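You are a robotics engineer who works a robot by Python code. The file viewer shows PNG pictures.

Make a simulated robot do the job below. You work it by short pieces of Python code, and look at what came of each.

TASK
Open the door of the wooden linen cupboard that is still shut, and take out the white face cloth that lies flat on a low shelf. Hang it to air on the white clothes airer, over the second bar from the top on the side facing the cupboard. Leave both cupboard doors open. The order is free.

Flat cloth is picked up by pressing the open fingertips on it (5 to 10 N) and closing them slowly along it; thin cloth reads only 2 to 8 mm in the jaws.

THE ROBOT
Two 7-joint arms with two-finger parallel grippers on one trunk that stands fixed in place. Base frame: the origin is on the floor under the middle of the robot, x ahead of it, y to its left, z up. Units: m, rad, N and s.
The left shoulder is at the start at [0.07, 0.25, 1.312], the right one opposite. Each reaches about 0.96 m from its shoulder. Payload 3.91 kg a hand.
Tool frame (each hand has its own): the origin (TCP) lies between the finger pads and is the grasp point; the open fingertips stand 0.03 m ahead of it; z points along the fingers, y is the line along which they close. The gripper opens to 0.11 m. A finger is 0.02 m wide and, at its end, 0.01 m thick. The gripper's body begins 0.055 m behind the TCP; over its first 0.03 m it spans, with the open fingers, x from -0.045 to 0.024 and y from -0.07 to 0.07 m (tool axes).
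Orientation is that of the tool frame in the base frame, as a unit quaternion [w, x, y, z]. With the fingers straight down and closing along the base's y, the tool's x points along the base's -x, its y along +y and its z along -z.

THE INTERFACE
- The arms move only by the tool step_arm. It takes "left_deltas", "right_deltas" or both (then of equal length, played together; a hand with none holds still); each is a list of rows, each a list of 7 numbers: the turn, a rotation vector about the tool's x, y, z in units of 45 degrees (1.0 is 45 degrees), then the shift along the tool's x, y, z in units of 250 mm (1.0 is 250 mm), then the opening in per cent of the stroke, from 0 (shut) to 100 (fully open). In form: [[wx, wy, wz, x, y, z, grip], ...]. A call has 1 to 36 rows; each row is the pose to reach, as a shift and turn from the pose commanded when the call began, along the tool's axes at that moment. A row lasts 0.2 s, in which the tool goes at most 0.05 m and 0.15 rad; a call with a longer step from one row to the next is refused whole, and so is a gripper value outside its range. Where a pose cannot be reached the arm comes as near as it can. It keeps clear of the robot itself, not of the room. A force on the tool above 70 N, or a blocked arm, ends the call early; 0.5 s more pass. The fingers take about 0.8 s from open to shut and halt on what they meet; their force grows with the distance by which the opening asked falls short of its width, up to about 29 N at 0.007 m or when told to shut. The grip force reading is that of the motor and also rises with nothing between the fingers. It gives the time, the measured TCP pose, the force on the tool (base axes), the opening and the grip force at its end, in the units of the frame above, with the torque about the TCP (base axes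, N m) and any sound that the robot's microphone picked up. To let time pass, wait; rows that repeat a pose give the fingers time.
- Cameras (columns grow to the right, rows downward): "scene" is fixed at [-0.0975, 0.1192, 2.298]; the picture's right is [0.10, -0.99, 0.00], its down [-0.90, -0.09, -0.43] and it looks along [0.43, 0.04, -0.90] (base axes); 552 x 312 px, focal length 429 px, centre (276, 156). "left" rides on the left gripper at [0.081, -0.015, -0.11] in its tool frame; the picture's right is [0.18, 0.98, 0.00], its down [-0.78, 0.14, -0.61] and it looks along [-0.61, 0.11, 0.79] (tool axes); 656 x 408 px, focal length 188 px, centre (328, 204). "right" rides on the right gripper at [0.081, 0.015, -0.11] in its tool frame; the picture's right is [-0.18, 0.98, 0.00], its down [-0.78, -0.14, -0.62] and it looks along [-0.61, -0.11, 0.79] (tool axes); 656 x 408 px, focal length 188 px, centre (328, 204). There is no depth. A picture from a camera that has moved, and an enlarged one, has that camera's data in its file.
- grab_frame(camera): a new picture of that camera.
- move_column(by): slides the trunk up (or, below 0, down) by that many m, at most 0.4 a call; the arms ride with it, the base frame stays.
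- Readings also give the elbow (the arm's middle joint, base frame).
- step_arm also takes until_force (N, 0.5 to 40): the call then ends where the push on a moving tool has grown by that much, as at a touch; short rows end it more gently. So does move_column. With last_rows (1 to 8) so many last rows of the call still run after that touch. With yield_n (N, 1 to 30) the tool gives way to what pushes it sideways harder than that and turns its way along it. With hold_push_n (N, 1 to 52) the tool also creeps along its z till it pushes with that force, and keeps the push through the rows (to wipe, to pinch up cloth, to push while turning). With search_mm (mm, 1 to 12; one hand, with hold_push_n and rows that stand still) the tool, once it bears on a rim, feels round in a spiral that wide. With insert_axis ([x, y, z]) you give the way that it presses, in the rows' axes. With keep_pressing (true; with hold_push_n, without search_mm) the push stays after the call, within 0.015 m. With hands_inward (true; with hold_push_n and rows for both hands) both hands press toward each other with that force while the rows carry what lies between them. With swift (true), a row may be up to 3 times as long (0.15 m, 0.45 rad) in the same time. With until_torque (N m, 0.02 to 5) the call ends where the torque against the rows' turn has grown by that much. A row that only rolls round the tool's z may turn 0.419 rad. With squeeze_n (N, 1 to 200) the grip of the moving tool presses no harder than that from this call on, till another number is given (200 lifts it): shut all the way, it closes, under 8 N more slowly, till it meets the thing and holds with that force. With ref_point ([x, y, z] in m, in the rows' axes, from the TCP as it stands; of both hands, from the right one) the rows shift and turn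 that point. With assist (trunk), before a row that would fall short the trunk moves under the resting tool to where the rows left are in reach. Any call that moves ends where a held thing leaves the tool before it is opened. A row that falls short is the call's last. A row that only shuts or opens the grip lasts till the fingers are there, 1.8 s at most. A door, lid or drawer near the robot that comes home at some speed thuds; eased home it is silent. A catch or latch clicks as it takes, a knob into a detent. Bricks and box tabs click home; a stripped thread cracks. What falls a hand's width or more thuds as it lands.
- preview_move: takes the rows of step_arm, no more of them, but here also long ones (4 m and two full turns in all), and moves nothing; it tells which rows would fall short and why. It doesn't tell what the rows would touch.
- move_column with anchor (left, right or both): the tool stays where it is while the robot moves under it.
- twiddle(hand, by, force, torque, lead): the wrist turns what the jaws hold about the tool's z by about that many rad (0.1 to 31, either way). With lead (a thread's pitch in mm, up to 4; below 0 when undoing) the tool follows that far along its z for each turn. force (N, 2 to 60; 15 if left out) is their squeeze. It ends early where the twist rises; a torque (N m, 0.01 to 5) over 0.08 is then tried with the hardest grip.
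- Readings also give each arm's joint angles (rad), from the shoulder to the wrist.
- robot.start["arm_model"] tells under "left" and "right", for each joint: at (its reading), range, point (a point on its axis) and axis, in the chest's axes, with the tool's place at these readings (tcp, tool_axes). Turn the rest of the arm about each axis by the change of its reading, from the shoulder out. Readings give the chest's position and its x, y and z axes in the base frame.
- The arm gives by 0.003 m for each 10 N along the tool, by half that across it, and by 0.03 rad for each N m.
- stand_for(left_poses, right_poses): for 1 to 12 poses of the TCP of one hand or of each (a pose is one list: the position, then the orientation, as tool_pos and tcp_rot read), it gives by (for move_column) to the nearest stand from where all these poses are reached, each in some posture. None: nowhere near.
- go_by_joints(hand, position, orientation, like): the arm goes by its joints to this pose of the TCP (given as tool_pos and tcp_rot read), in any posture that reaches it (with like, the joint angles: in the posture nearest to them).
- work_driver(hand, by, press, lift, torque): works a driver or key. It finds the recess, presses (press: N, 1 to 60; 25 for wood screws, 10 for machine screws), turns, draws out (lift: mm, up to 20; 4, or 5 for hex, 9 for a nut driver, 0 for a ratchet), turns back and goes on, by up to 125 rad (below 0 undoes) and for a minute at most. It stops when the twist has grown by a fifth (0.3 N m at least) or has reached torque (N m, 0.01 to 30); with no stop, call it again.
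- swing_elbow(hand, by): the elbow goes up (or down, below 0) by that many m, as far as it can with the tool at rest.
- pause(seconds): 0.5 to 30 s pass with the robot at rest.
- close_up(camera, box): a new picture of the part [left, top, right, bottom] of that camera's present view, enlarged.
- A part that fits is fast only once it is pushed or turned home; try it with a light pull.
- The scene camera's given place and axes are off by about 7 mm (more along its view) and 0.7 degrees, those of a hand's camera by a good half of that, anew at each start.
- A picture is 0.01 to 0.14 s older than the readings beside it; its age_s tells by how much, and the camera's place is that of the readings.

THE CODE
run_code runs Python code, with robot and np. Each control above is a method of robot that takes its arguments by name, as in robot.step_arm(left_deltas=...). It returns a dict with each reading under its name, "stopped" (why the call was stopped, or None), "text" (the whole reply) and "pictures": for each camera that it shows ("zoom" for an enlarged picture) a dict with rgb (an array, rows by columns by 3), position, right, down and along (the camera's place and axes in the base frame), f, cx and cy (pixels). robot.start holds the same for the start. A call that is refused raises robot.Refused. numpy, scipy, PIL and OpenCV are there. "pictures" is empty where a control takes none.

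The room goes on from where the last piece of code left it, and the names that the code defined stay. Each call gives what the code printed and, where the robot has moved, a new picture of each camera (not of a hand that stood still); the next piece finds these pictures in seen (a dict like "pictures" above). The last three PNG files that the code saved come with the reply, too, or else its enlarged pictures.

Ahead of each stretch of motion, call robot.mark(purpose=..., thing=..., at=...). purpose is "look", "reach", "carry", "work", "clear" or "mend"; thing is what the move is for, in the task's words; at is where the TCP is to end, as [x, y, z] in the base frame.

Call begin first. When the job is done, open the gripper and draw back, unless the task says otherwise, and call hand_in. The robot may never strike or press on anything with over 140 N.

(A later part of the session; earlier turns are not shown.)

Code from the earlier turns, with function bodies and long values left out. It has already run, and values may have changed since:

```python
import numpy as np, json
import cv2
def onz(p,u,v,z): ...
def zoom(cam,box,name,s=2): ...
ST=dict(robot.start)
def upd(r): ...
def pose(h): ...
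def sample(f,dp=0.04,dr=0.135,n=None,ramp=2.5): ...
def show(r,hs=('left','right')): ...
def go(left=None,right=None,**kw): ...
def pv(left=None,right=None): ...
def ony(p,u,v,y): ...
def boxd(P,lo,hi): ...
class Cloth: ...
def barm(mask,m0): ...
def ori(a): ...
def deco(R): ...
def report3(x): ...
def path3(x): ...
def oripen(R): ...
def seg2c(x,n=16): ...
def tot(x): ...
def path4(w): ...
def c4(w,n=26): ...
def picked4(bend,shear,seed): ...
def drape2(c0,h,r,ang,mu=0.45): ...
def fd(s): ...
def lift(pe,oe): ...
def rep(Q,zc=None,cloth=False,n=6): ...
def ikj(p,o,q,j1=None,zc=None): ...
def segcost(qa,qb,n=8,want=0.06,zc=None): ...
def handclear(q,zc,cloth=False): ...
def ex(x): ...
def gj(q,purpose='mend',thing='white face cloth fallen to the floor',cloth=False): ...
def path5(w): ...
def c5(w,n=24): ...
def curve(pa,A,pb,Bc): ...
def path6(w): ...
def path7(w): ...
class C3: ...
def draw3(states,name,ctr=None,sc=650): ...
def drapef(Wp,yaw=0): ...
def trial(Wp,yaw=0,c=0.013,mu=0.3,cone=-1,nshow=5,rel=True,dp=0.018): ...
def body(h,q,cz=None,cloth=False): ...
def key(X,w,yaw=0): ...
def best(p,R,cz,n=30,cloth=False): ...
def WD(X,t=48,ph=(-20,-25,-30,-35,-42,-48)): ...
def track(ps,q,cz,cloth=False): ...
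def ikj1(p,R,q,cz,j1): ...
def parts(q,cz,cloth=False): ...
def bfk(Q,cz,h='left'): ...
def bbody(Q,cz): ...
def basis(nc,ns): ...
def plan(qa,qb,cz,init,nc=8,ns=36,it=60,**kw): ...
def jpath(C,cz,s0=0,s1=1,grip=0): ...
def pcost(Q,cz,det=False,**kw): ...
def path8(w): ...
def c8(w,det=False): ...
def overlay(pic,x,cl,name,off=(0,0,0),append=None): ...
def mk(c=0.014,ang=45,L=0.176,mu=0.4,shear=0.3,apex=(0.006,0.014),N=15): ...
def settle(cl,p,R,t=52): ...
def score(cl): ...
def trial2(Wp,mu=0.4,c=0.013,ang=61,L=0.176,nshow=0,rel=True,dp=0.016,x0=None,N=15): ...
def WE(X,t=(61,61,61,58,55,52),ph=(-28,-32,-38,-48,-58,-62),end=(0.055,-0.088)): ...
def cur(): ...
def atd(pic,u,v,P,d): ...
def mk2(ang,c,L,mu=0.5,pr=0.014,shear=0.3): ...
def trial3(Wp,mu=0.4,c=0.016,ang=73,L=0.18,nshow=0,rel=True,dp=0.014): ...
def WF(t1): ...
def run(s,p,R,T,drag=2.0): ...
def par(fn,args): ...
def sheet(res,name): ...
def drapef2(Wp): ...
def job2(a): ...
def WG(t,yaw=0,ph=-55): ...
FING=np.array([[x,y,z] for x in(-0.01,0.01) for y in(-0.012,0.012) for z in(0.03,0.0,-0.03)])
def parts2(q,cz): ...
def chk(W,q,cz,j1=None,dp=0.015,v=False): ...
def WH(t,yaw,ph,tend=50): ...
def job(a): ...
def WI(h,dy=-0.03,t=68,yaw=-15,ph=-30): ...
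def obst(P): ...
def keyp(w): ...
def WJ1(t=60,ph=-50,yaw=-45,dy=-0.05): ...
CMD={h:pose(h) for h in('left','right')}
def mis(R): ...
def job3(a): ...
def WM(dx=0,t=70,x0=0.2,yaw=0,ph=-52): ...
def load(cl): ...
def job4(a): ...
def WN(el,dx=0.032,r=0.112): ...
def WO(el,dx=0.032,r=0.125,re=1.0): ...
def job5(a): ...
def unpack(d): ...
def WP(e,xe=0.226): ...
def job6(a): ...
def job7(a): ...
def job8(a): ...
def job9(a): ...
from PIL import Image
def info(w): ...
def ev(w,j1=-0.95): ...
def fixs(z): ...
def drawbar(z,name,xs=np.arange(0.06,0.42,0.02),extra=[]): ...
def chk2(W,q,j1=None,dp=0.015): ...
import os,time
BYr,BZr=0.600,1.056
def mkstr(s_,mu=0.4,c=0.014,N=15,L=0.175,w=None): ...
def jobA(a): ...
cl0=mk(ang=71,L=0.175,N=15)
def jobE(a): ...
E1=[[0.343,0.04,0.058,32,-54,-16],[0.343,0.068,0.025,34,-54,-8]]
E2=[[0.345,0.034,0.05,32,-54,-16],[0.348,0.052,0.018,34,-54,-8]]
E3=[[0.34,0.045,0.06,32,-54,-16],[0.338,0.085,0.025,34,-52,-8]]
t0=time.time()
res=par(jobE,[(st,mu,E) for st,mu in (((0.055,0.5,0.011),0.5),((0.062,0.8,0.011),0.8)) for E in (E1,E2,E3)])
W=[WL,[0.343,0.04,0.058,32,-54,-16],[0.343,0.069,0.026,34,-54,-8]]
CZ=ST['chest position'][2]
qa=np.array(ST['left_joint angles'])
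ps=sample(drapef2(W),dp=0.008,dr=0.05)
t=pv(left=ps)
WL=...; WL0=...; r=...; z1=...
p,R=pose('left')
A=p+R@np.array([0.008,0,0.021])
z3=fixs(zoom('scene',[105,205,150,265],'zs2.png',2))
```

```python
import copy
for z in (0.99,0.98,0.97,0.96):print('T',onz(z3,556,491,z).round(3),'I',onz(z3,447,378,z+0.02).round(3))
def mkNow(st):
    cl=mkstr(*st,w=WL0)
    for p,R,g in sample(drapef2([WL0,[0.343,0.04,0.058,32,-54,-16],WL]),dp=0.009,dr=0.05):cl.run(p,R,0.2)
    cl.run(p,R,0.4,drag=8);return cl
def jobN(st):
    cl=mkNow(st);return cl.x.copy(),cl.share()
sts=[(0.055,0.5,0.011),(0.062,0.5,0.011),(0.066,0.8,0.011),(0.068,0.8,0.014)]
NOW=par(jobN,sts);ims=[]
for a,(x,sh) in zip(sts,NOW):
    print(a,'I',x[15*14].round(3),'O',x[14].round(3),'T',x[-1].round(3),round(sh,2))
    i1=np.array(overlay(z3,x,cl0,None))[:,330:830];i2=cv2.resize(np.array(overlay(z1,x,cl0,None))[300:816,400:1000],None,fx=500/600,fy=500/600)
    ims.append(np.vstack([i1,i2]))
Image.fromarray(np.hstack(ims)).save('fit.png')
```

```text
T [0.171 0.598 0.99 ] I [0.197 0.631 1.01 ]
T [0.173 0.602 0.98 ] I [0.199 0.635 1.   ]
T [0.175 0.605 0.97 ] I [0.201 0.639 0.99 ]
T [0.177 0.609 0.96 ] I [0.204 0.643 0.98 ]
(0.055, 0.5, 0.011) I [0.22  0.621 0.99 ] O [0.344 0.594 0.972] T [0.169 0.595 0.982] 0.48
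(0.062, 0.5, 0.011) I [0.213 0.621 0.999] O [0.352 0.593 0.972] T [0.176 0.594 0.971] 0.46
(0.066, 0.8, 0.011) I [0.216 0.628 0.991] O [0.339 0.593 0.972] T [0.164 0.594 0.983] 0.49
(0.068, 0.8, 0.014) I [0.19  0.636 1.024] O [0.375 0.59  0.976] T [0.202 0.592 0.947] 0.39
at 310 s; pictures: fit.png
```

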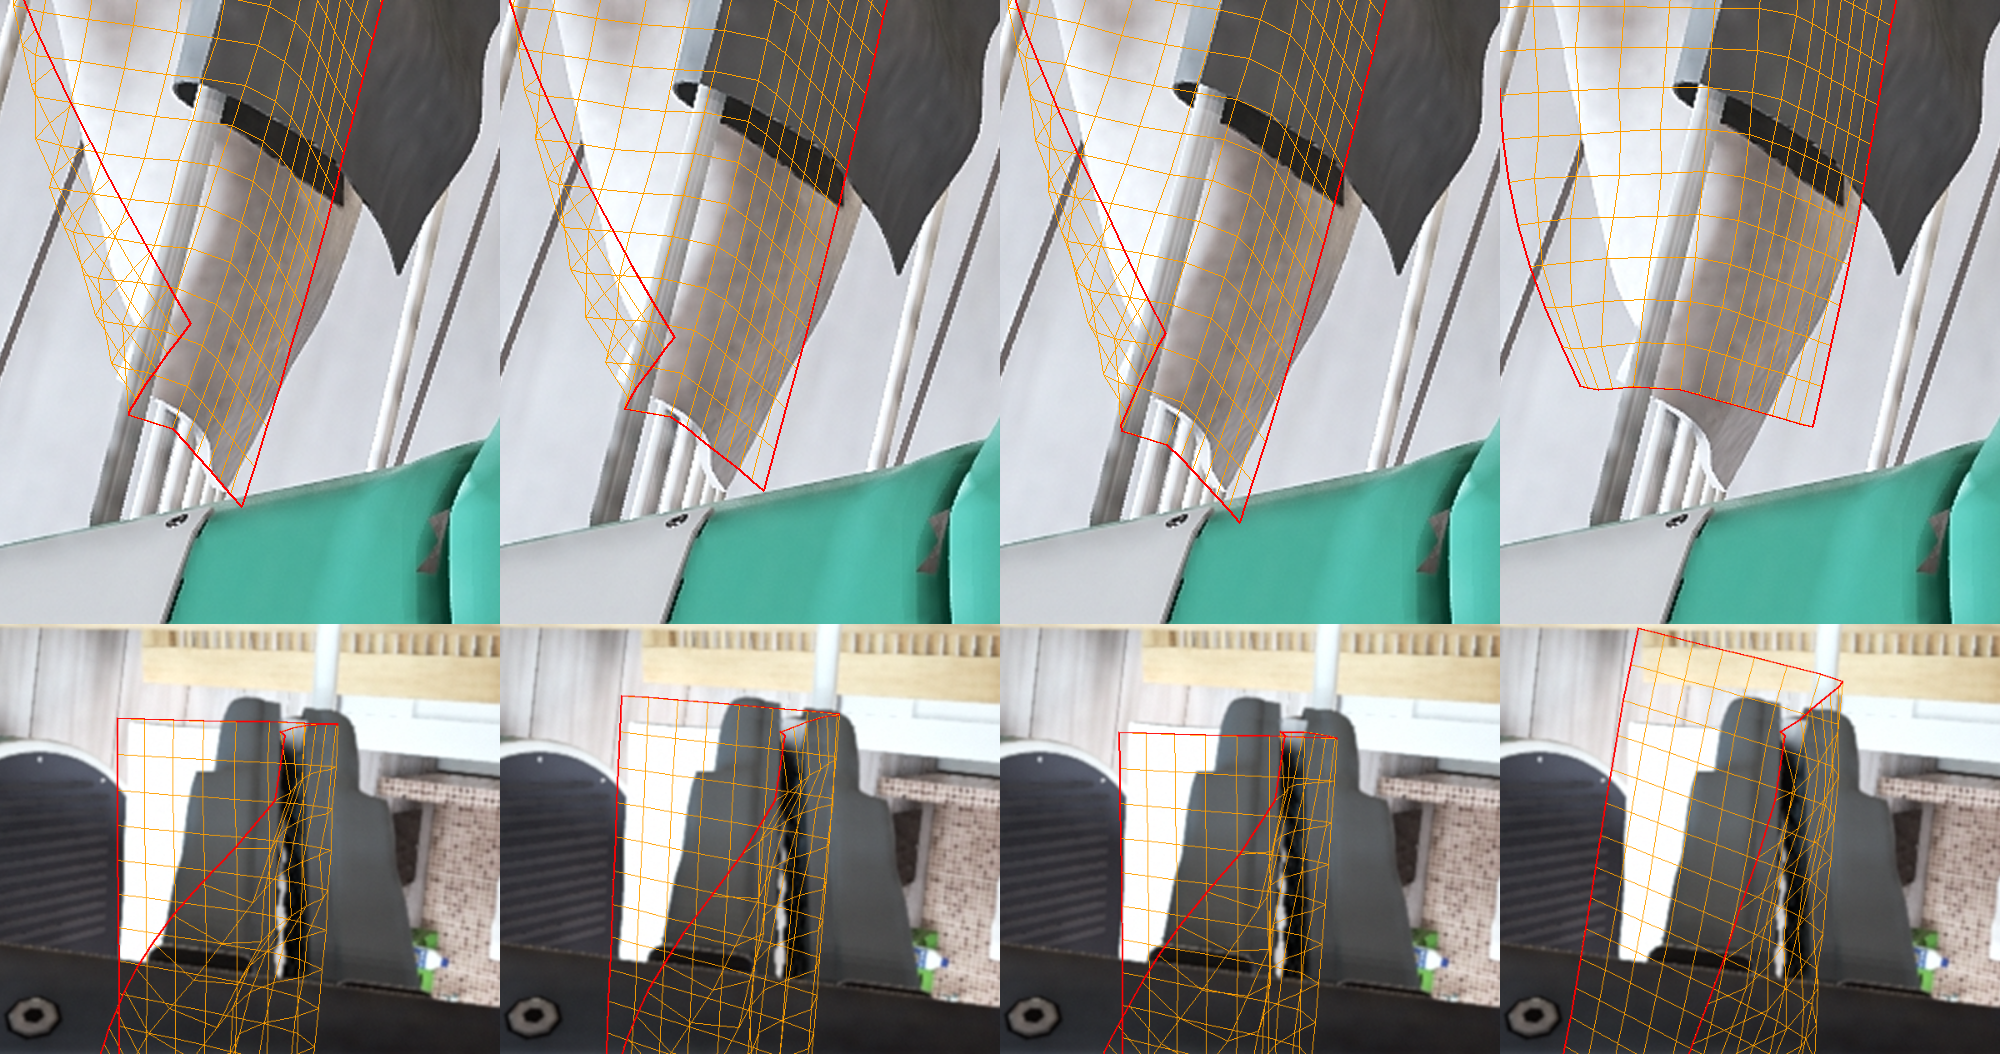

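```python
def jobR(a):
    mu,c,W=a;cl=mk(ang=71,L=0.175,c=c,mu=mu,apex=(0.008,0.021),N=15);cl.bar=np.array([BYr,BZr]);cl.pin=np.where(cl.uv.sum(1)<1.1*cl.h)[0]
    cl.x=NOW[0][0].copy();cl.v=0*cl.x;S=[];p,R=keyp(WL)
    if W:
        for p,R,g in sample(drapef2([WL]+W),dp=0.009,dr=0.05):cl.run(p,R,0.2)
    cl.run(p,R,0.4,drag=6);S.append((cl.x.copy(),cl.T));x=cl.x.copy()
    def shr(x):  # share by length along the v lines
        X_=x.reshape(15,15,3);o=[]
        for i in range(15):
            l=X_[i];k=int(np.argmin(np.hypot(l[:,1]-BYr,l[:,2]-BZr-0.006)));k=min(max(k,1),13)
            t=l[k+1]-l[k-1];t/=np.linalg.norm(t);o.append((k+((np.array([l[k,0],BYr,BZr+0.006])-l[k])@t)/cl.h)/14)
        return round(float(np.mean(o)),3)
    sh=shr(x);cl.held=False
    for T in (0.08,0.12,1.0):cl.run(p,R,T,drag=3);S.append((cl.x.copy(),cl.T))
    return S,(mu,c,W[-1] if W else None,'held',sh,'Oz,Tz',(x[[14,-1],2]-BZr).round(3),'end',shr(cl.x),round(float((cl.x[:,2]@cl.m)/cl.m.sum()-BZr),3))
Rs=[[],[[0.341,0.08,0.022,34,-54,-8]],[[0.341,0.078,0.015,34,-56,-8],[0.341,0.076,-0.005,34,-58,-8]],
    [[0.341,0.078,0.012,34,-56,-8],[0.341,0.06,-0.025,34,-58,-8]],[[0.341,0.078,0.012,34,-56,-8],[0.341,0.045,-0.035,34,-58,-8]]]
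t0=time.time();res=par(jobR,[(mu,0.011,W) for mu in (0.2,0.3) for W in Rs]);print(time.time()-t0)
for S,o in res:print(o)
sheet(res[5:],'e1.png')
for W in Rs[1:]:chk2([WL]+W,np.array(ST['left_joint angles']),-0.95,dp=0.02)
```

```text
112.42758274078369
(0.2, 0.011, None, 'held', 0.48, 'Oz,Tz', array([-0.083, -0.079]), 'end', 0.455, -0.033)
(0.2, 0.011, [0.341, 0.08, 0.022, 34, -54, -8], 'held', 0.499, 'Oz,Tz', array([-0.073, -0.081]), 'end', 0.505, -0.033)
(0.2, 0.011, [0.341, 0.076, -0.005, 34, -58, -8], 'held', 0.491, 'Oz,Tz', array([-0.077, -0.079]), 'end', 0.497, -0.033)
(0.2, 0.011, [0.341, 0.06, -0.025, 34, -58, -8], 'held', 0.485, 'Oz,Tz', array([-0.083, -0.077]), 'end', 0.494, -0.033)
(0.2, 0.011, [0.341, 0.045, -0.035, 34, -58, -8], 'held', 0.486, 'Oz,Tz', array([-0.082, -0.078]), 'end', 0.493, -0.033)
(0.3, 0.011, None, 'held', 0.484, 'Oz,Tz', array([-0.084, -0.077]), 'end', 0.492, -0.033)
(0.3, 0.011, [0.341, 0.08, 0.022, 34, -54, -8], 'held', 0.501, 'Oz,Tz', array([-0.073, -0.08 ]), 'end', 0.5, -0.033)
(0.3, 0.011, [0.341, 0.076, -0.005, 34, -58, -8], 'held', 0.492, 'Oz,Tz', array([-0.078, -0.079]), 'end', 0.495, -0.033)
(0.3, 0.011, [0.341, 0.06, -0.025, 34, -58, -8], 'held', 0.485, 'Oz,Tz', array([-0.083, -0.077]), 'end', 0.491, -0.033)
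(0.3, 0.011, [0.341, 0.045, -0.035, 34, -58, -8], 'held', 0.486, 'Oz,Tz', array([-0.082, -0.077]), 'end', 0.492, -0.033)
(0.3, 0.011, None, 'held', 0.484, 'Oz,Tz', array([-0.084, -0.077]), 'end', 0.492, -0.033)
(0.3, 0.011, [0.341, 0.08, 0.022, 34, -54, -8], 'held', 0.501, 'Oz,Tz', array([-0.073, -0.08 ]), 'end', 0.5, -0.033)
(0.3, 0.011, [0.341, 0.076, -0.005, 34, -58, -8], 'held', 0.492, 'Oz,Tz', array([-0.078, -0.079]), 'end', 0.495, -0.033)
(0.3, 0.011, [0.341, 0.06, -0.025, 34, -58, -8], 'held', 0.485, 'Oz,Tz', array([-0.083, -0.077]), 'end', 0.491, -0.033)
(0.3, 0.011, [0.341, 0.045, -0.035, 34, -58, -8], 'held', 0.486, 'Oz,Tz', array([-0.082, -0.077]), 'end', 0.492, -0.033)
0 [0.343 0.07  0.026] [-0.95  1.49  0.04  1.11  0.    1.3  -1.17] {'fore': 0.091, 'wrist': 0.078, 'hand': 0.077, 'body': 0.054, 'finger': 0.066, 'cam': 0.087} 0.095
2 [0.341 0.079 0.022] [-0.78  1.46 -0.08  1.07 -0.06  1.33 -1.15] {'fore': 0.087, 'wrist': 0.074, 'hand': 0.07, 'body': 0.045, 'finger': 0.072, 'cam': 0.082} 0.085
me 9.687390717635336e-05
0 [0.343 0.071 0.024] [-0.88  1.48 -0.01  1.1  -0.02  1.31 -1.16] {'fore': 0.089, 'wrist': 0.076, 'hand': 0.075, 'body': 0.052, 'finger': 0.066, 'cam': 0.085} 0.091
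2 [0.341 0.078 0.006] [-0.51  1.35 -0.21  0.98 -0.2   1.41 -1.06] {'fore': 0.061, 'wrist': 0.048, 'hand': 0.049, 'body': 0.037, 'finger': 0.067, 'cam': 0.057} 0.053
4 [ 0.341  0.076 -0.005] [-0.43  1.31 -0.25  0.94 -0.25  1.43 -1.04] {'fore': 0.048, 'wrist': 0.035, 'hand': 0.039, 'body': 0.039, 'finger': 0.064, 'cam': 0.045} 0.04
me 0.00015246128702621153
0 [0.343 0.071 0.024] [-0.86  1.45  0.01  1.1  -0.07  1.31 -1.13] {'fore': 0.088, 'wrist': 0.075, 'hand': 0.074, 'body': 0.052, 'finger': 0.066, 'cam': 0.084} 0.086
2 [ 0.341  0.077 -0.   ] [-0.48  1.33 -0.22  0.97 -0.23  1.41 -1.05] {'fore': 0.056, 'wrist': 0.043, 'hand': 0.045, 'body': 0.038, 'finger': 0.065, 'cam': 0.053} 0.048
4 [ 0.341  0.062 -0.023] [-0.41  1.28 -0.25  0.96 -0.28  1.4  -1.04] {'fore': 0.034, 'wrist': 0.021, 'hand': 0.036, 'body': 0.058, 'finger': 0.053, 'cam': 0.037} 0.031
me 0.00016246793164983208
0 [0.343 0.071 0.024] [-0.86  1.45  0.01  1.1  -0.07  1.31 -1.13] {'fore': 0.088, 'wrist': 0.075, 'hand': 0.074, 'body': 0.052, 'finger': 0.066, 'cam': 0.084} 0.085
2 [ 0.341  0.076 -0.   ] [-0.49  1.34 -0.22  0.97 -0.23  1.4  -1.05] {'fore': 0.056, 'wrist': 0.043, 'hand': 0.045, 'body': 0.038, 'finger': 0.065, 'cam': 0.053} 0.048
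4 [ 0.341  0.056 -0.027] [-0.42  1.27 -0.25  0.97 -0.28  1.38 -1.05] {'fore': 0.032, 'wrist': 0.019, 'hand': 0.038, 'body': 0.065, 'finger': 0.048, 'cam': 0.038} 0.03
6 [ 0.341  0.045 -0.035] [-0.43  1.27 -0.25  1.   -0.28  1.35 -1.05] {'fore': 0.03, 'wrist': 0.017, 'hand': 0.044, 'body': 0.077, 'finger': 0.042, 'cam': 0.041} 0.028
me 0.00014038914023871142
at 310 s; pictures: none, as the robot has not moved
```

```python
qa=np.array(ST['left_joint angles'])
W=[WL,[0.341,0.078,0.006,34,-52,-8]]
chk2(W,qa,dp=0.008)
ps=sample(drapef2(W),dp=0.007,dr=0.05);print(len(ps))
Q,_,_,_=track(ps,qa,CZ);up=min(parts(q,None)['upper'] for q in Q);print('upper',up)
t=pv(left=ps)
if 'every row' in t and up>0.026:
    robot.mark(purpose="carry",thing="white face cloth",at=[float(x) for x in ps[-1][0].round(3)])
    r=go(left=ps);WL1=WL;WL=W[-1]
    print(parts(np.array(ST['left_joint angles']),None)['upper'])
    z1=zoom('left',[190,90,430,250],'zl.png',2)
    z2=zoom('scene',[80,165,170,255],'zs.png',2)
    for y in (0.59,0.6,0.61):pass
```

```text
0 [0.343 0.07  0.025] [-0.72  1.2   0.32  1.12 -0.57  1.39 -0.86] {'fore': 0.084, 'wrist': 0.078, 'hand': 0.077, 'body': 0.054, 'finger': 0.065, 'cam': 0.088} 0.038
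2 [0.342 0.074 0.016] [-0.68  1.19  0.29  1.09 -0.58  1.39 -0.88] {'fore': 0.08, 'wrist': 0.071, 'hand': 0.069, 'body': 0.047, 'finger': 0.065, 'cam': 0.08} 0.034
4 [0.341 0.078 0.007] [-0.64  1.19  0.25  1.06 -0.59  1.38 -0.9 ] {'fore': 0.076, 'wrist': 0.064, 'hand': 0.062, 'body': 0.041, 'finger': 0.066, 'cam': 0.073} 0.03
me 0.00015706539438843813
6
upper 0.029254137865513195
every row is in reach
t 311.3 stopped None
left tool_pos=[0.3274, 0.6968, 1.0791] tcp_rot=[0.437, 0.866, 0.071, 0.234] force=[0.8, -0.4, 0.0] wrist_torque=[-0.03, -0.07, -0.09] grip_width=0.0029 finger_force=28.9 joint angles=[-0.674, 1.183, 0.279, 1.077, -0.588, 1.381, -0.897] elbow=[-0.0048, 0.6246, 1.3621]
chest [0.0023, 0.0011, 1.4873] [-0.924, 0.016]
["left joints allow a turn about the tool's z of: [2.269, -4.189]"]
0.031701396733843444
at 312 s; pictures: scene, left, zl.png, zs.png
```

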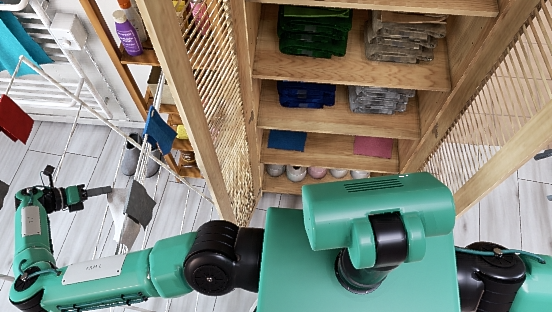

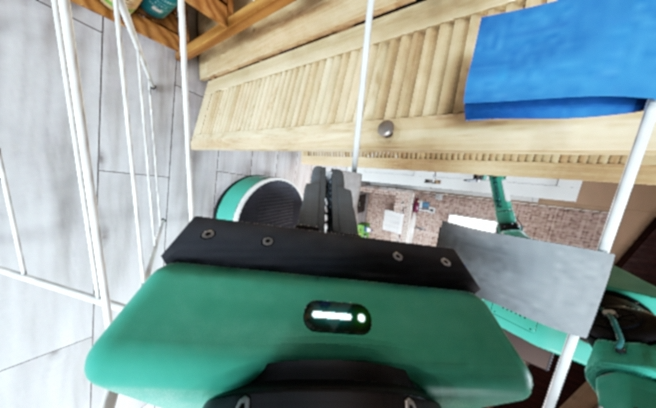

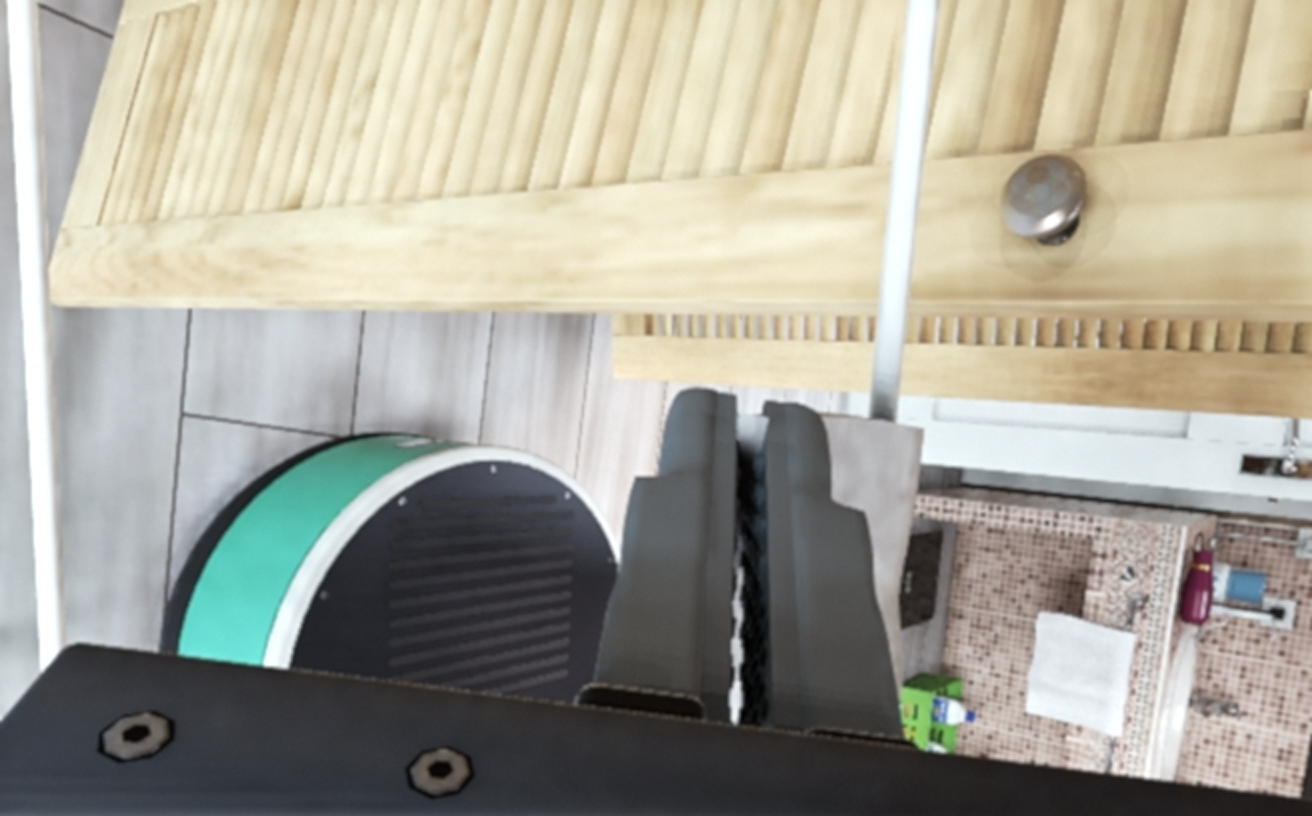

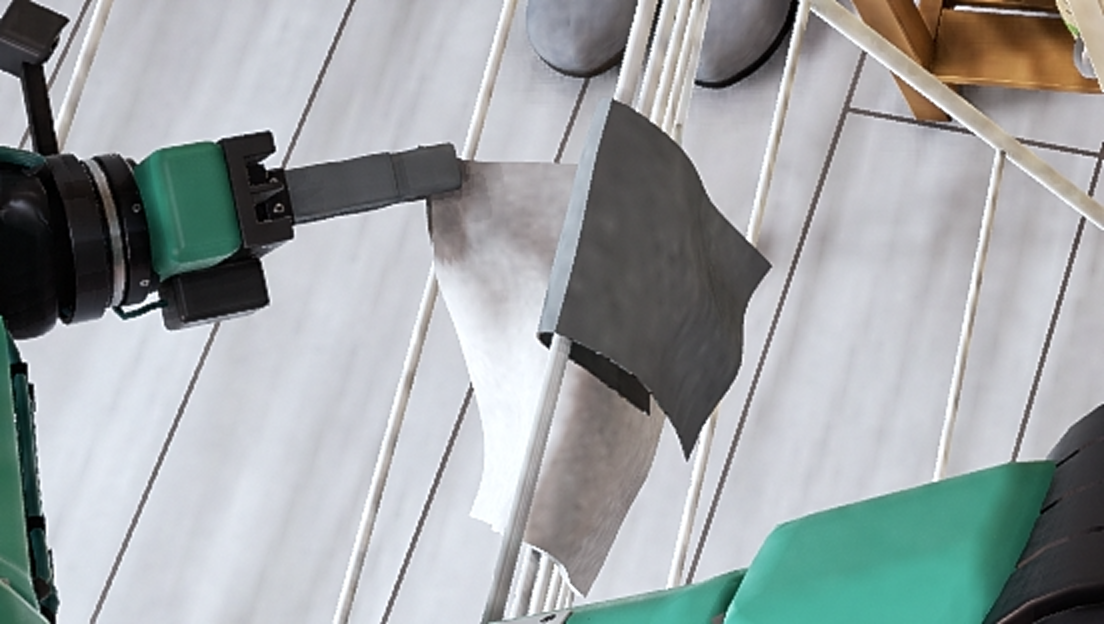

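```python
p,R=CMD['left']
robot.mark(purpose="clear",thing="white face cloth",at=[float(x) for x in p.round(3)])
r=go(left=[(p,R,45)])
z1=zoom('left',[190,90,430,250],'zl.png',2)
z2=zoom('scene',[80,165,170,255],'zs.png',2)
```

```text
t 312.4 stopped None
left tool_pos=[0.3274, 0.6968, 1.0787] tcp_rot=[0.438, 0.866, 0.071, 0.233] force=[-0.1, -0.2, 0.2] wrist_torque=[-0.02, 0.0, 0.0] grip_width=0.0494 finger_force=0.1 joint angles=[-0.668, 1.185, 0.274, 1.073, -0.588, 1.382, -0.897] elbow=[-0.0058, 0.6242, 1.3615]
chest [0.0021, 0.0009, 1.4873] [-0.924, 0.016]
["left joints allow a turn about the tool's z of: [2.269, -4.189]"]
at 313 s; pictures: scene, left, zl.png, zs.png
```

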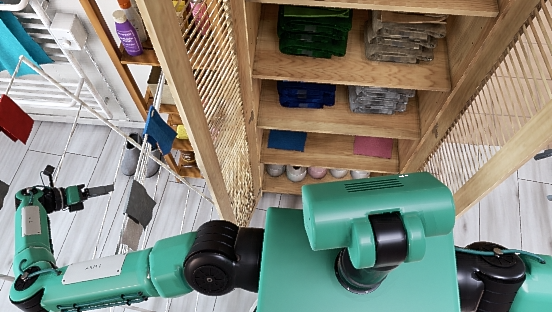

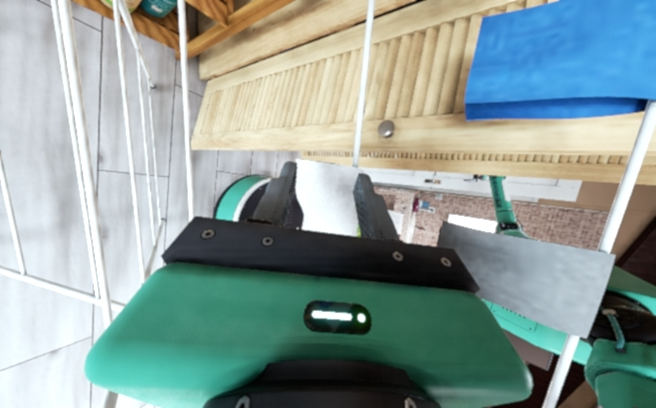

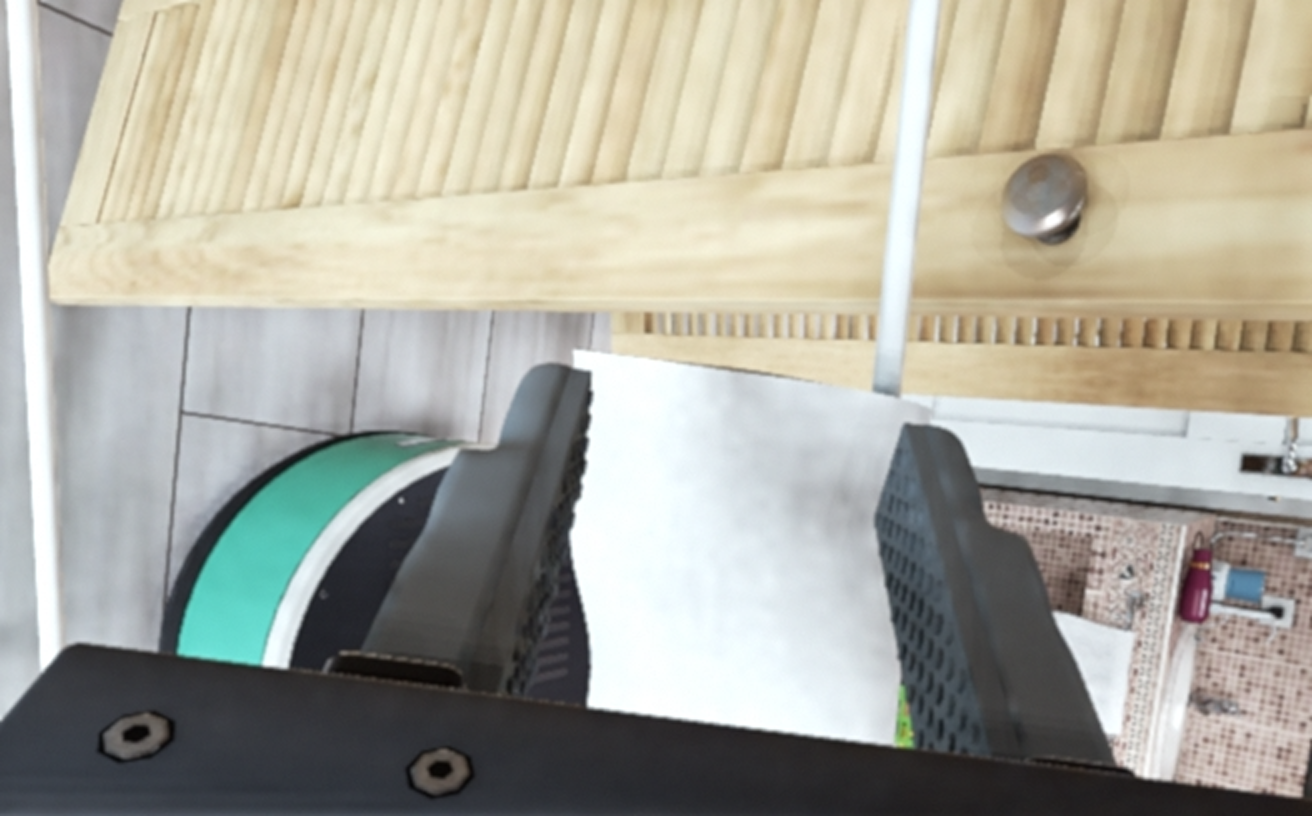

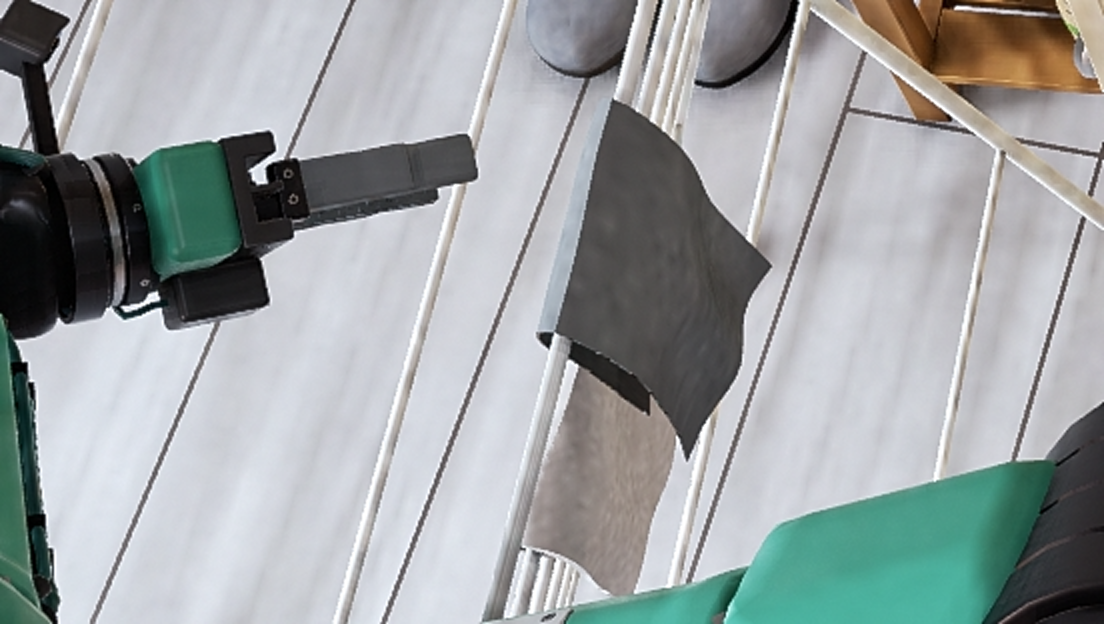

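```python
for y in (0.6,0.61,0.62):print('A',ony(z1,575,350,y).round(3),'edge',ony(z1,588,700,y).round(3))
za=zoom('left',[270,140,390,240],'zl0.png',1);sa=zoom('scene',[110,205,155,260],'zs0.png',1)
r=upd(robot.pause(seconds=4));print(r['text'][-300:])
zb=zoom('left',[270,140,390,240],'zl0.png',1);sb=zoom('scene',[110,205,155,260],'zs0.png',1)
Image.fromarray(np.hstack([za['rgb'],zb['rgb']])).save('cmp_l.png');Image.fromarray(np.hstack([sa['rgb'],sb['rgb']])).save('cmp_s.png')
d=np.abs(za['rgb'].astype(int)-zb['rgb']).astype(np.uint8);e=np.abs(sa['rgb'].astype(int)-sb['rgb']).astype(np.uint8)
Image.fromarray(np.hstack([np.clip(d.astype(int)*3,0,255).astype(np.uint8),np.pad(np.clip(e.astype(int)*3,0,255).astype(np.uint8),((0,96),(0,0),(0,0)))])).save('diff.png')
```

```text
A [0.362 0.6   0.957] edge [0.259 0.6   0.968]
A [0.361 0.61  0.966] edge [0.263 0.61  0.977]
A [0.361 0.62  0.975] edge [0.268 0.62  0.986]
2
right_finger_force: 0.0
right_joint angles: [0.951, 1.585, -1.251, 1.477, -0.73, 1.536, -1.95]
right_elbow: [0.0849, -0.6489, 1.4867]
trunk travel left (down, up): [-0.924, 0.016]
chest position: [0.0021, 0.0009, 1.4873]
chest axes: [[1.0, 0.0, -0.0016], [0.0, 1.0, -0.0002], [0.0016, 0.0002, 1.0]]
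at 318 s; pictures: scene, cmp_l.png, cmp_s.png, diff.png
```

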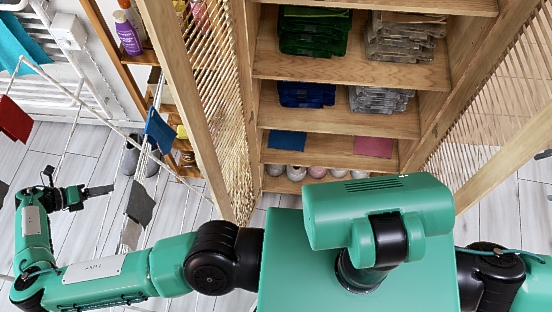

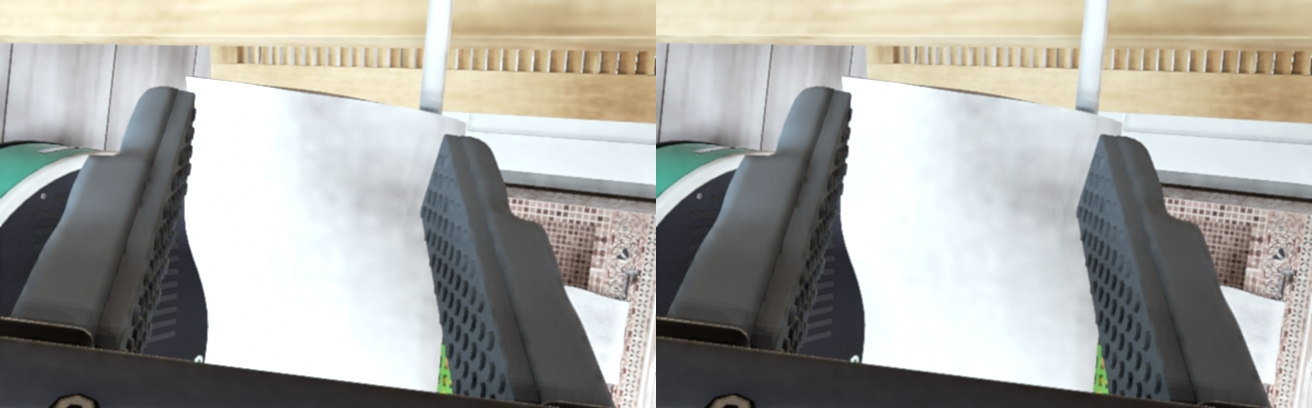

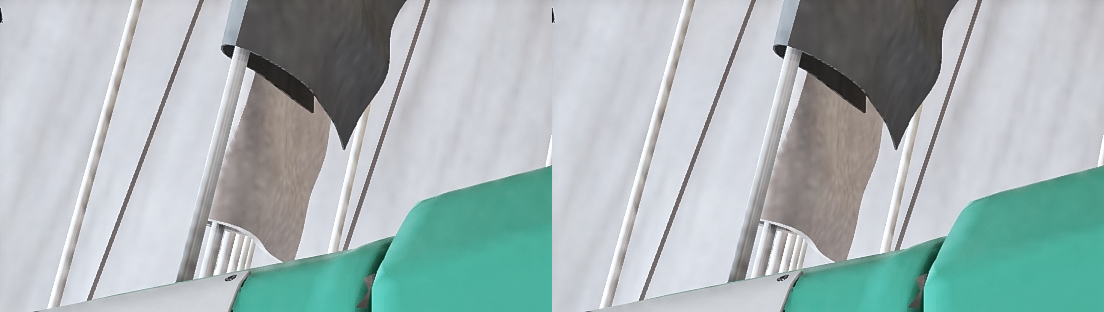

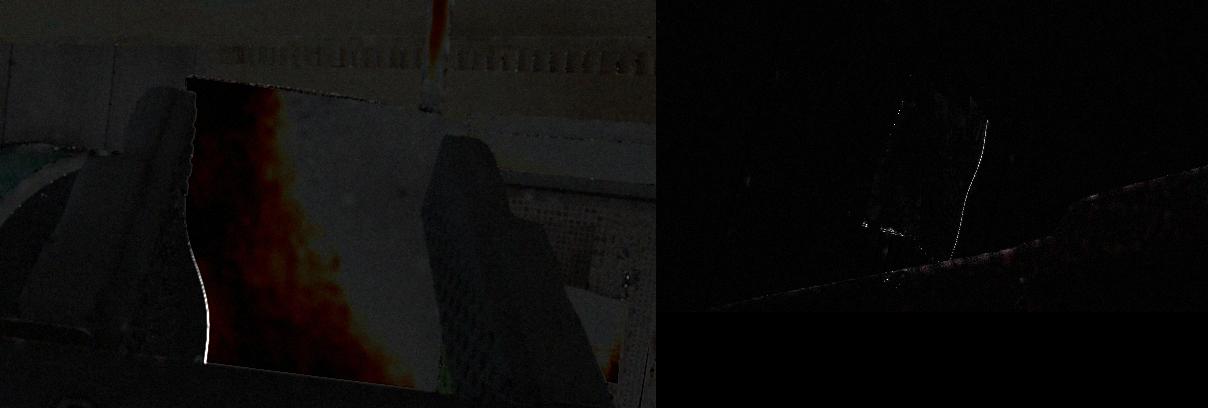

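```python
print(FING.min(0),FING.max(0))
FING0=FING.copy()
FING=np.vstack([FING0+[0,0.028,0],FING0-[0,0.028,0]])
qa=np.array(ST['left_joint angles'])
WO=[WL,[0.325,0.083,0.07,36,-52,-10],[0.26,0.085,0.16,42,-50,-12],[0.16,0.10,0.20,50,-46,-8],[0.05,0.12,0.19,56,-42,0],[-0.04,0.125,0.16,60,-40,5]]
chk2(WO,qa,dp=0.02)
```

```text
[-0.01  -0.012 -0.03 ] [0.01  0.012 0.03 ]
0 [0.341 0.078 0.01 ] [-0.66  1.19  0.27  1.07 -0.59  1.39 -0.9 ] {'fore': 0.078, 'wrist': 0.067, 'hand': 0.064, 'body': 0.041, 'finger': 0.061, 'cam': 0.076} 0.031
2 [0.334 0.081 0.041] [-0.81  1.21  0.43  1.13 -0.57  1.4  -0.88] {'fore': 0.079, 'wrist': 0.066, 'hand': 0.089, 'body': 0.059, 'finger': 0.082, 'cam': 0.105} 0.049
4 [0.322 0.083 0.078] [-0.98  1.18  0.66  1.21 -0.59  1.42 -0.83] {'fore': 0.059, 'wrist': 0.046, 'hand': 0.104, 'body': 0.087, 'finger': 0.107, 'cam': 0.095} 0.066
6 [0.303 0.084 0.113] [-1.1   1.11  0.85  1.29 -0.63  1.45 -0.77] {'fore': 0.052, 'wrist': 0.039, 'hand': 0.093, 'body': 0.115, 'finger': 0.117, 'cam': 0.084} 0.081
8 [0.279 0.084 0.144] [-1.14  1.02  1.    1.37 -0.68  1.49 -0.71] {'fore': 0.057, 'wrist': 0.044, 'hand': 0.091, 'body': 0.139, 'finger': 0.117, 'cam': 0.083} 0.094
10 [0.248 0.086 0.168] [-1.14  0.92  1.12  1.43 -0.74  1.54 -0.66] {'fore': 0.068, 'wrist': 0.055, 'hand': 0.094, 'body': 0.128, 'finger': 0.118, 'cam': 0.087} 0.105
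12 [0.215 0.09  0.186] [-1.14  0.82  1.22  1.48 -0.77  1.57 -0.63] {'fore': 0.073, 'wrist': 0.06, 'hand': 0.1, 'body': 0.108, 'finger': 0.121, 'cam': 0.093} 0.118
14 [0.179 0.097 0.198] [-1.14  0.72  1.3   1.5  -0.79  1.59 -0.63] {'fore': 0.08, 'wrist': 0.067, 'hand': 0.098, 'body': 0.098, 'finger': 0.132, 'cam': 0.097} 0.126
16 [0.142 0.103 0.2  ] [-1.14  0.64  1.35  1.5  -0.8   1.61 -0.65] {'fore': 0.1, 'wrist': 0.087, 'hand': 0.103, 'body': 0.098, 'finger': 0.148, 'cam': 0.095} 0.126
18 [0.104 0.111 0.197] [-1.14  0.56  1.39  1.49 -0.81  1.62 -0.69] {'fore': 0.13, 'wrist': 0.117, 'hand': 0.118, 'body': 0.092, 'finger': 0.139, 'cam': 0.085} 0.126
20 [0.067 0.118 0.192] [-1.14  0.5   1.43  1.46 -0.82  1.63 -0.73] {'fore': 0.167, 'wrist': 0.154, 'hand': 0.144, 'body': 0.103, 'finger': 0.136, 'cam': 0.094} 0.126
22 [0.029 0.122 0.186] [-1.14  0.44  1.45  1.43 -0.82  1.64 -0.78] {'fore': 0.207, 'wrist': 0.194, 'hand': 0.175, 'body': 0.123, 'finger': 0.143, 'cam': 0.12} 0.126
24 [-0.008  0.124  0.174] [-1.13  0.39  1.47  1.37 -0.82  1.66 -0.84] {'fore': 0.237, 'wrist': 0.231, 'hand': 0.206, 'body': 0.151, 'finger': 0.146, 'cam': 0.151} 0.126
26 [-0.036  0.125  0.162] [-1.13  0.36  1.47  1.32 -0.82  1.68 -0.89] {'fore': 0.249, 'wrist': 0.26, 'hand': 0.232, 'body': 0.176, 'finger': 0.155, 'cam': 0.178} 0.126
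me 0.00019485499107960247
at 318 s; pictures: none, as the robot has not moved
```

```python
WO=[WL,[0.328,0.070,0.065,36,-52,-10],[0.265,0.062,0.15,42,-50,-10],[0.16,0.09,0.195,50,-46,-6],[0.05,0.12,0.19,56,-42,0],[-0.03,0.125,0.17,60,-40,5]]
chk2(WO,qa,dp=0.025)
ps=sample(drapef2(WO),dp=0.025,dr=0.1);Q,_,_,_=track(ps,qa,CZ)
for i in range(0,len(ps),2):
    q=ikj1(ps[i][0],ps[i][1],Q[i],CZ,-0.68);print(i,q.round(2),min(parts2(q,CZ).values()),round(parts(q,None)['upper'],3))
sc=robot.grab_frame(camera='scene')['pictures']['scene']
print('dark cloth on far side',onz(sc,3,182,1.29).round(3),onz(sc,3,205,1.29).round(3))
```

```text
0 [0.341 0.077 0.011] [-0.66  1.19  0.27  1.07 -0.59  1.38 -0.9 ] {'fore': 0.078, 'wrist': 0.067, 'hand': 0.065, 'body': 0.042, 'finger': 0.061, 'cam': 0.077} 0.032
2 [0.333 0.072 0.048] [-0.88  1.2   0.49  1.18 -0.57  1.38 -0.86] {'fore': 0.082, 'wrist': 0.069, 'hand': 0.099, 'body': 0.069, 'finger': 0.08, 'cam': 0.114} 0.055
4 [0.315 0.067 0.092] [-1.07  1.12  0.77  1.32 -0.61  1.38 -0.78] {'fore': 0.073, 'wrist': 0.06, 'hand': 0.115, 'body': 0.108, 'finger': 0.1, 'cam': 0.105} 0.077
6 [0.287 0.063 0.13 ] [-1.14  1.    0.97  1.44 -0.69  1.41 -0.69] {'fore': 0.079, 'wrist': 0.066, 'hand': 0.115, 'body': 0.129, 'finger': 0.095, 'cam': 0.103} 0.096
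8 [0.251 0.063 0.16 ] [-1.14  0.86  1.11  1.53 -0.76  1.46 -0.62] {'fore': 0.091, 'wrist': 0.078, 'hand': 0.12, 'body': 0.129, 'finger': 0.095, 'cam': 0.108} 0.111
10 [0.212 0.074 0.182] [-1.14  0.75  1.22  1.56 -0.79  1.51 -0.6 ] {'fore': 0.092, 'wrist': 0.079, 'hand': 0.12, 'body': 0.122, 'finger': 0.104, 'cam': 0.108} 0.126
12 [0.169 0.087 0.195] [-1.14  0.66  1.31  1.56 -0.8   1.55 -0.61] {'fore': 0.098, 'wrist': 0.085, 'hand': 0.111, 'body': 0.11, 'finger': 0.125, 'cam': 0.106} 0.126
14 [0.124 0.101 0.194] [-1.14  0.58  1.36  1.53 -0.81  1.58 -0.66] {'fore': 0.121, 'wrist': 0.108, 'hand': 0.116, 'body': 0.098, 'finger': 0.141, 'cam': 0.092} 0.126
16 [0.079 0.115 0.192] [-1.14  0.51  1.41  1.48 -0.82  1.61 -0.71] {'fore': 0.156, 'wrist': 0.143, 'hand': 0.136, 'body': 0.101, 'finger': 0.137, 'cam': 0.09} 0.126
18 [0.033 0.122 0.188] [-1.14  0.44  1.45  1.43 -0.82  1.64 -0.77] {'fore': 0.203, 'wrist': 0.19, 'hand': 0.171, 'body': 0.121, 'finger': 0.142, 'cam': 0.117} 0.126
20 [-0.012  0.125  0.176] [-1.14  0.38  1.48  1.37 -0.82  1.66 -0.84] {'fore': 0.239, 'wrist': 0.238, 'hand': 0.212, 'body': 0.156, 'finger': 0.148, 'cam': 0.157} 0.126
22 [-0.03   0.125  0.17 ] [-1.13  0.36  1.48  1.34 -0.82  1.67 -0.87] {'fore': 0.247, 'wrist': 0.257, 'hand': 0.229, 'body': 0.173, 'finger': 0.154, 'cam': 0.175} 0.126
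me 0.00019203382252106188
0 [-0.68  1.21  0.25  1.07 -0.55  1.37 -0.92] 0.042 0.037
2 [-0.68  1.05  0.58  1.18 -0.84  1.49 -0.72] 0.069 0.024
4 [-0.68  0.92  0.83  1.32 -1.01  1.6  -0.56] 0.06 0.029
6 [-0.68  0.81  1.02  1.44 -1.09  1.69 -0.46] 0.061 0.044
8 [-0.68  0.71  1.18  1.53 -1.13  1.77 -0.4 ] 0.066 0.062
10 [-0.68  0.64  1.33  1.56 -1.14  1.84 -0.37] 0.079 0.078
12 [-0.68  0.59  1.46  1.56 -1.16  1.89 -0.38] 0.085 0.091
14 [-0.68  0.53  1.57  1.53 -1.19  1.94 -0.43] 0.092 0.103
16 [-0.68  0.5   1.67  1.48 -1.22  1.99 -0.48] 0.09 0.111
18 [-0.68  0.46  1.77  1.43 -1.25  2.03 -0.53] 0.117 0.12
20 [-0.68  0.42  1.86  1.37 -1.28  2.05 -0.6 ] 0.148 0.126
22 [-0.68  0.41  1.89  1.34 -1.3   2.06 -0.63] 0.155 0.126
dark cloth on far side [0.238 0.848 1.29 ] [0.179 0.825 1.29 ]
at 318 s; pictures: none, as the robot has not moved
```

```python
mn=[];wc=[]
for q in Q:
    P,rr,nm=body('left',q,CZ,False)
    mn.append((boxd(P,[0.17,0.92,1.08],[0.36,0.96,1.3])-rr).min());wc.append((boxd(P,[0.17,0.575,0.95],[0.365,0.625,1.072])-rr).min())
print(np.round(mn,3),np.round(min(wc),3))
f0=drapef2(WO)
def fo(s):
    p,R,_=f0(s);return p,R,float(45+55*np.clip((s-0.3)/0.3,0,1))
ps=sample(fo,dp=0.022,dr=0.08);print(len(ps))
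t=pv(left=ps)
if 'every row' in t and min(mn)>0.025:
    robot.mark(purpose="clear",thing="white face cloth",at=[float(x) for x in ps[-1][0].round(3)])
    r=go(left=ps);WL=WO[-1]
    z2=zoom('scene',[80,165,190,275],'zs.png',2)
    sc_=zoom('scene',[110,205,155,260],'zs0.png',1)
    Image.fromarray(np.hstack([sb['rgb'],sc_['rgb']])).save('cmp_s.png')
```

```text
[0.029 0.03  0.033 0.036 0.041 0.045 0.05  0.057 0.068 0.083 0.088 0.087 0.092 0.103 0.117 0.136 0.157 0.181 0.207 0.233 0.259 0.27  0.274] 0.048
25
every row is in reach
t 324.6 stopped None
left tool_pos=[-0.0576, 0.7303, 1.2404] tcp_rot=[0.276, 0.805, 0.207, 0.482] force=[-0.2, 0.1, 0.2] wrist_torque=[0.0, -0.01, 0.02] grip_width=0.11 finger_force=0.0 joint angles=[-0.988, 0.353, 1.614, 1.335, -0.974, 1.784, -0.78] elbow=[-0.2389, 0.406, 1.2885]
chest [0.0011, -0.0001, 1.4894] [-0.924, 0.016]
["left joints allow a turn about the tool's z of: [2.269, -3.84]"]
at 325 s; pictures: scene, left, zs.png, zs0.png, cmp_s.png
```

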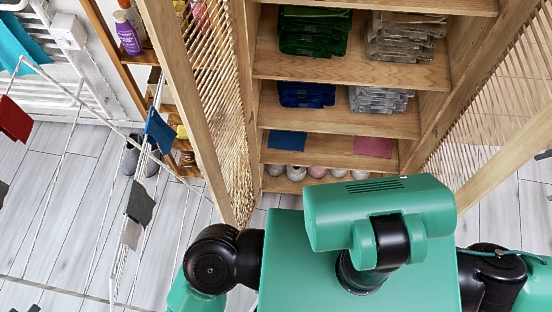

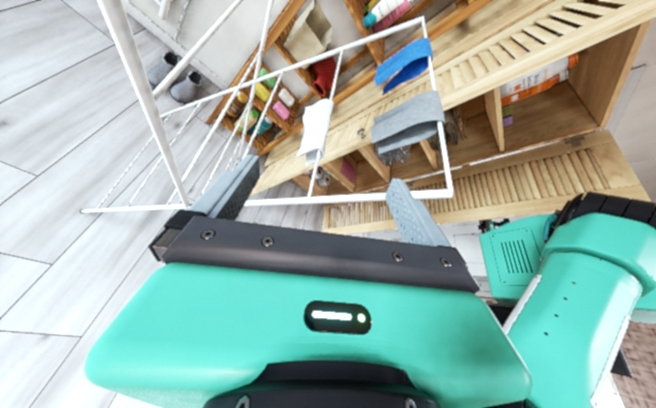

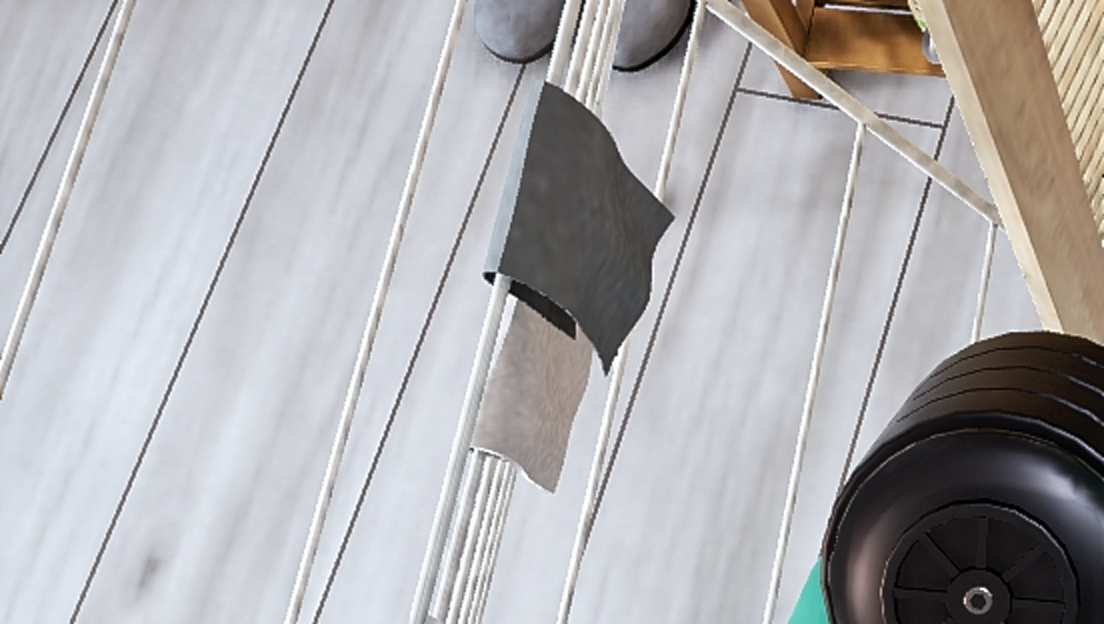

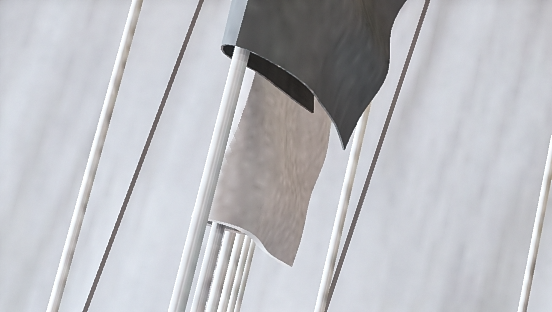

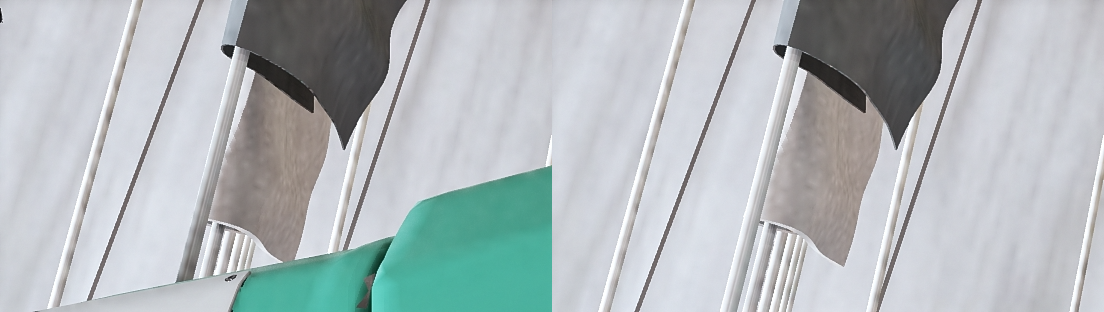

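```python
zf=zoom('left',[260,10,480,210],'zl.png',2)
s0=robot.start['pictures']['scene']['rgb'];s1=robot.grab_frame(camera='scene')['pictures']['scene']['rgb']
Image.fromarray(cv2.resize(np.vstack([s0,s1]),None,fx=2,fy=2,interpolation=cv2.INTER_CUBIC)).save('cmp_room.png')
zg=zoom('left',[285,85,355,180],'zl2.png',2)
T,res_=None,None
print({k:ST[k] for k in('right_tool_pos','right_grip_width','left_grip_width')})
```

```text
{'right_tool_pos': [0.418, -0.5705, 1.2488], 'right_grip_width': 0.1072, 'left_grip_width': 0.11}
at 325 s; pictures: zl.png, cmp_room.png, zl2.png
```

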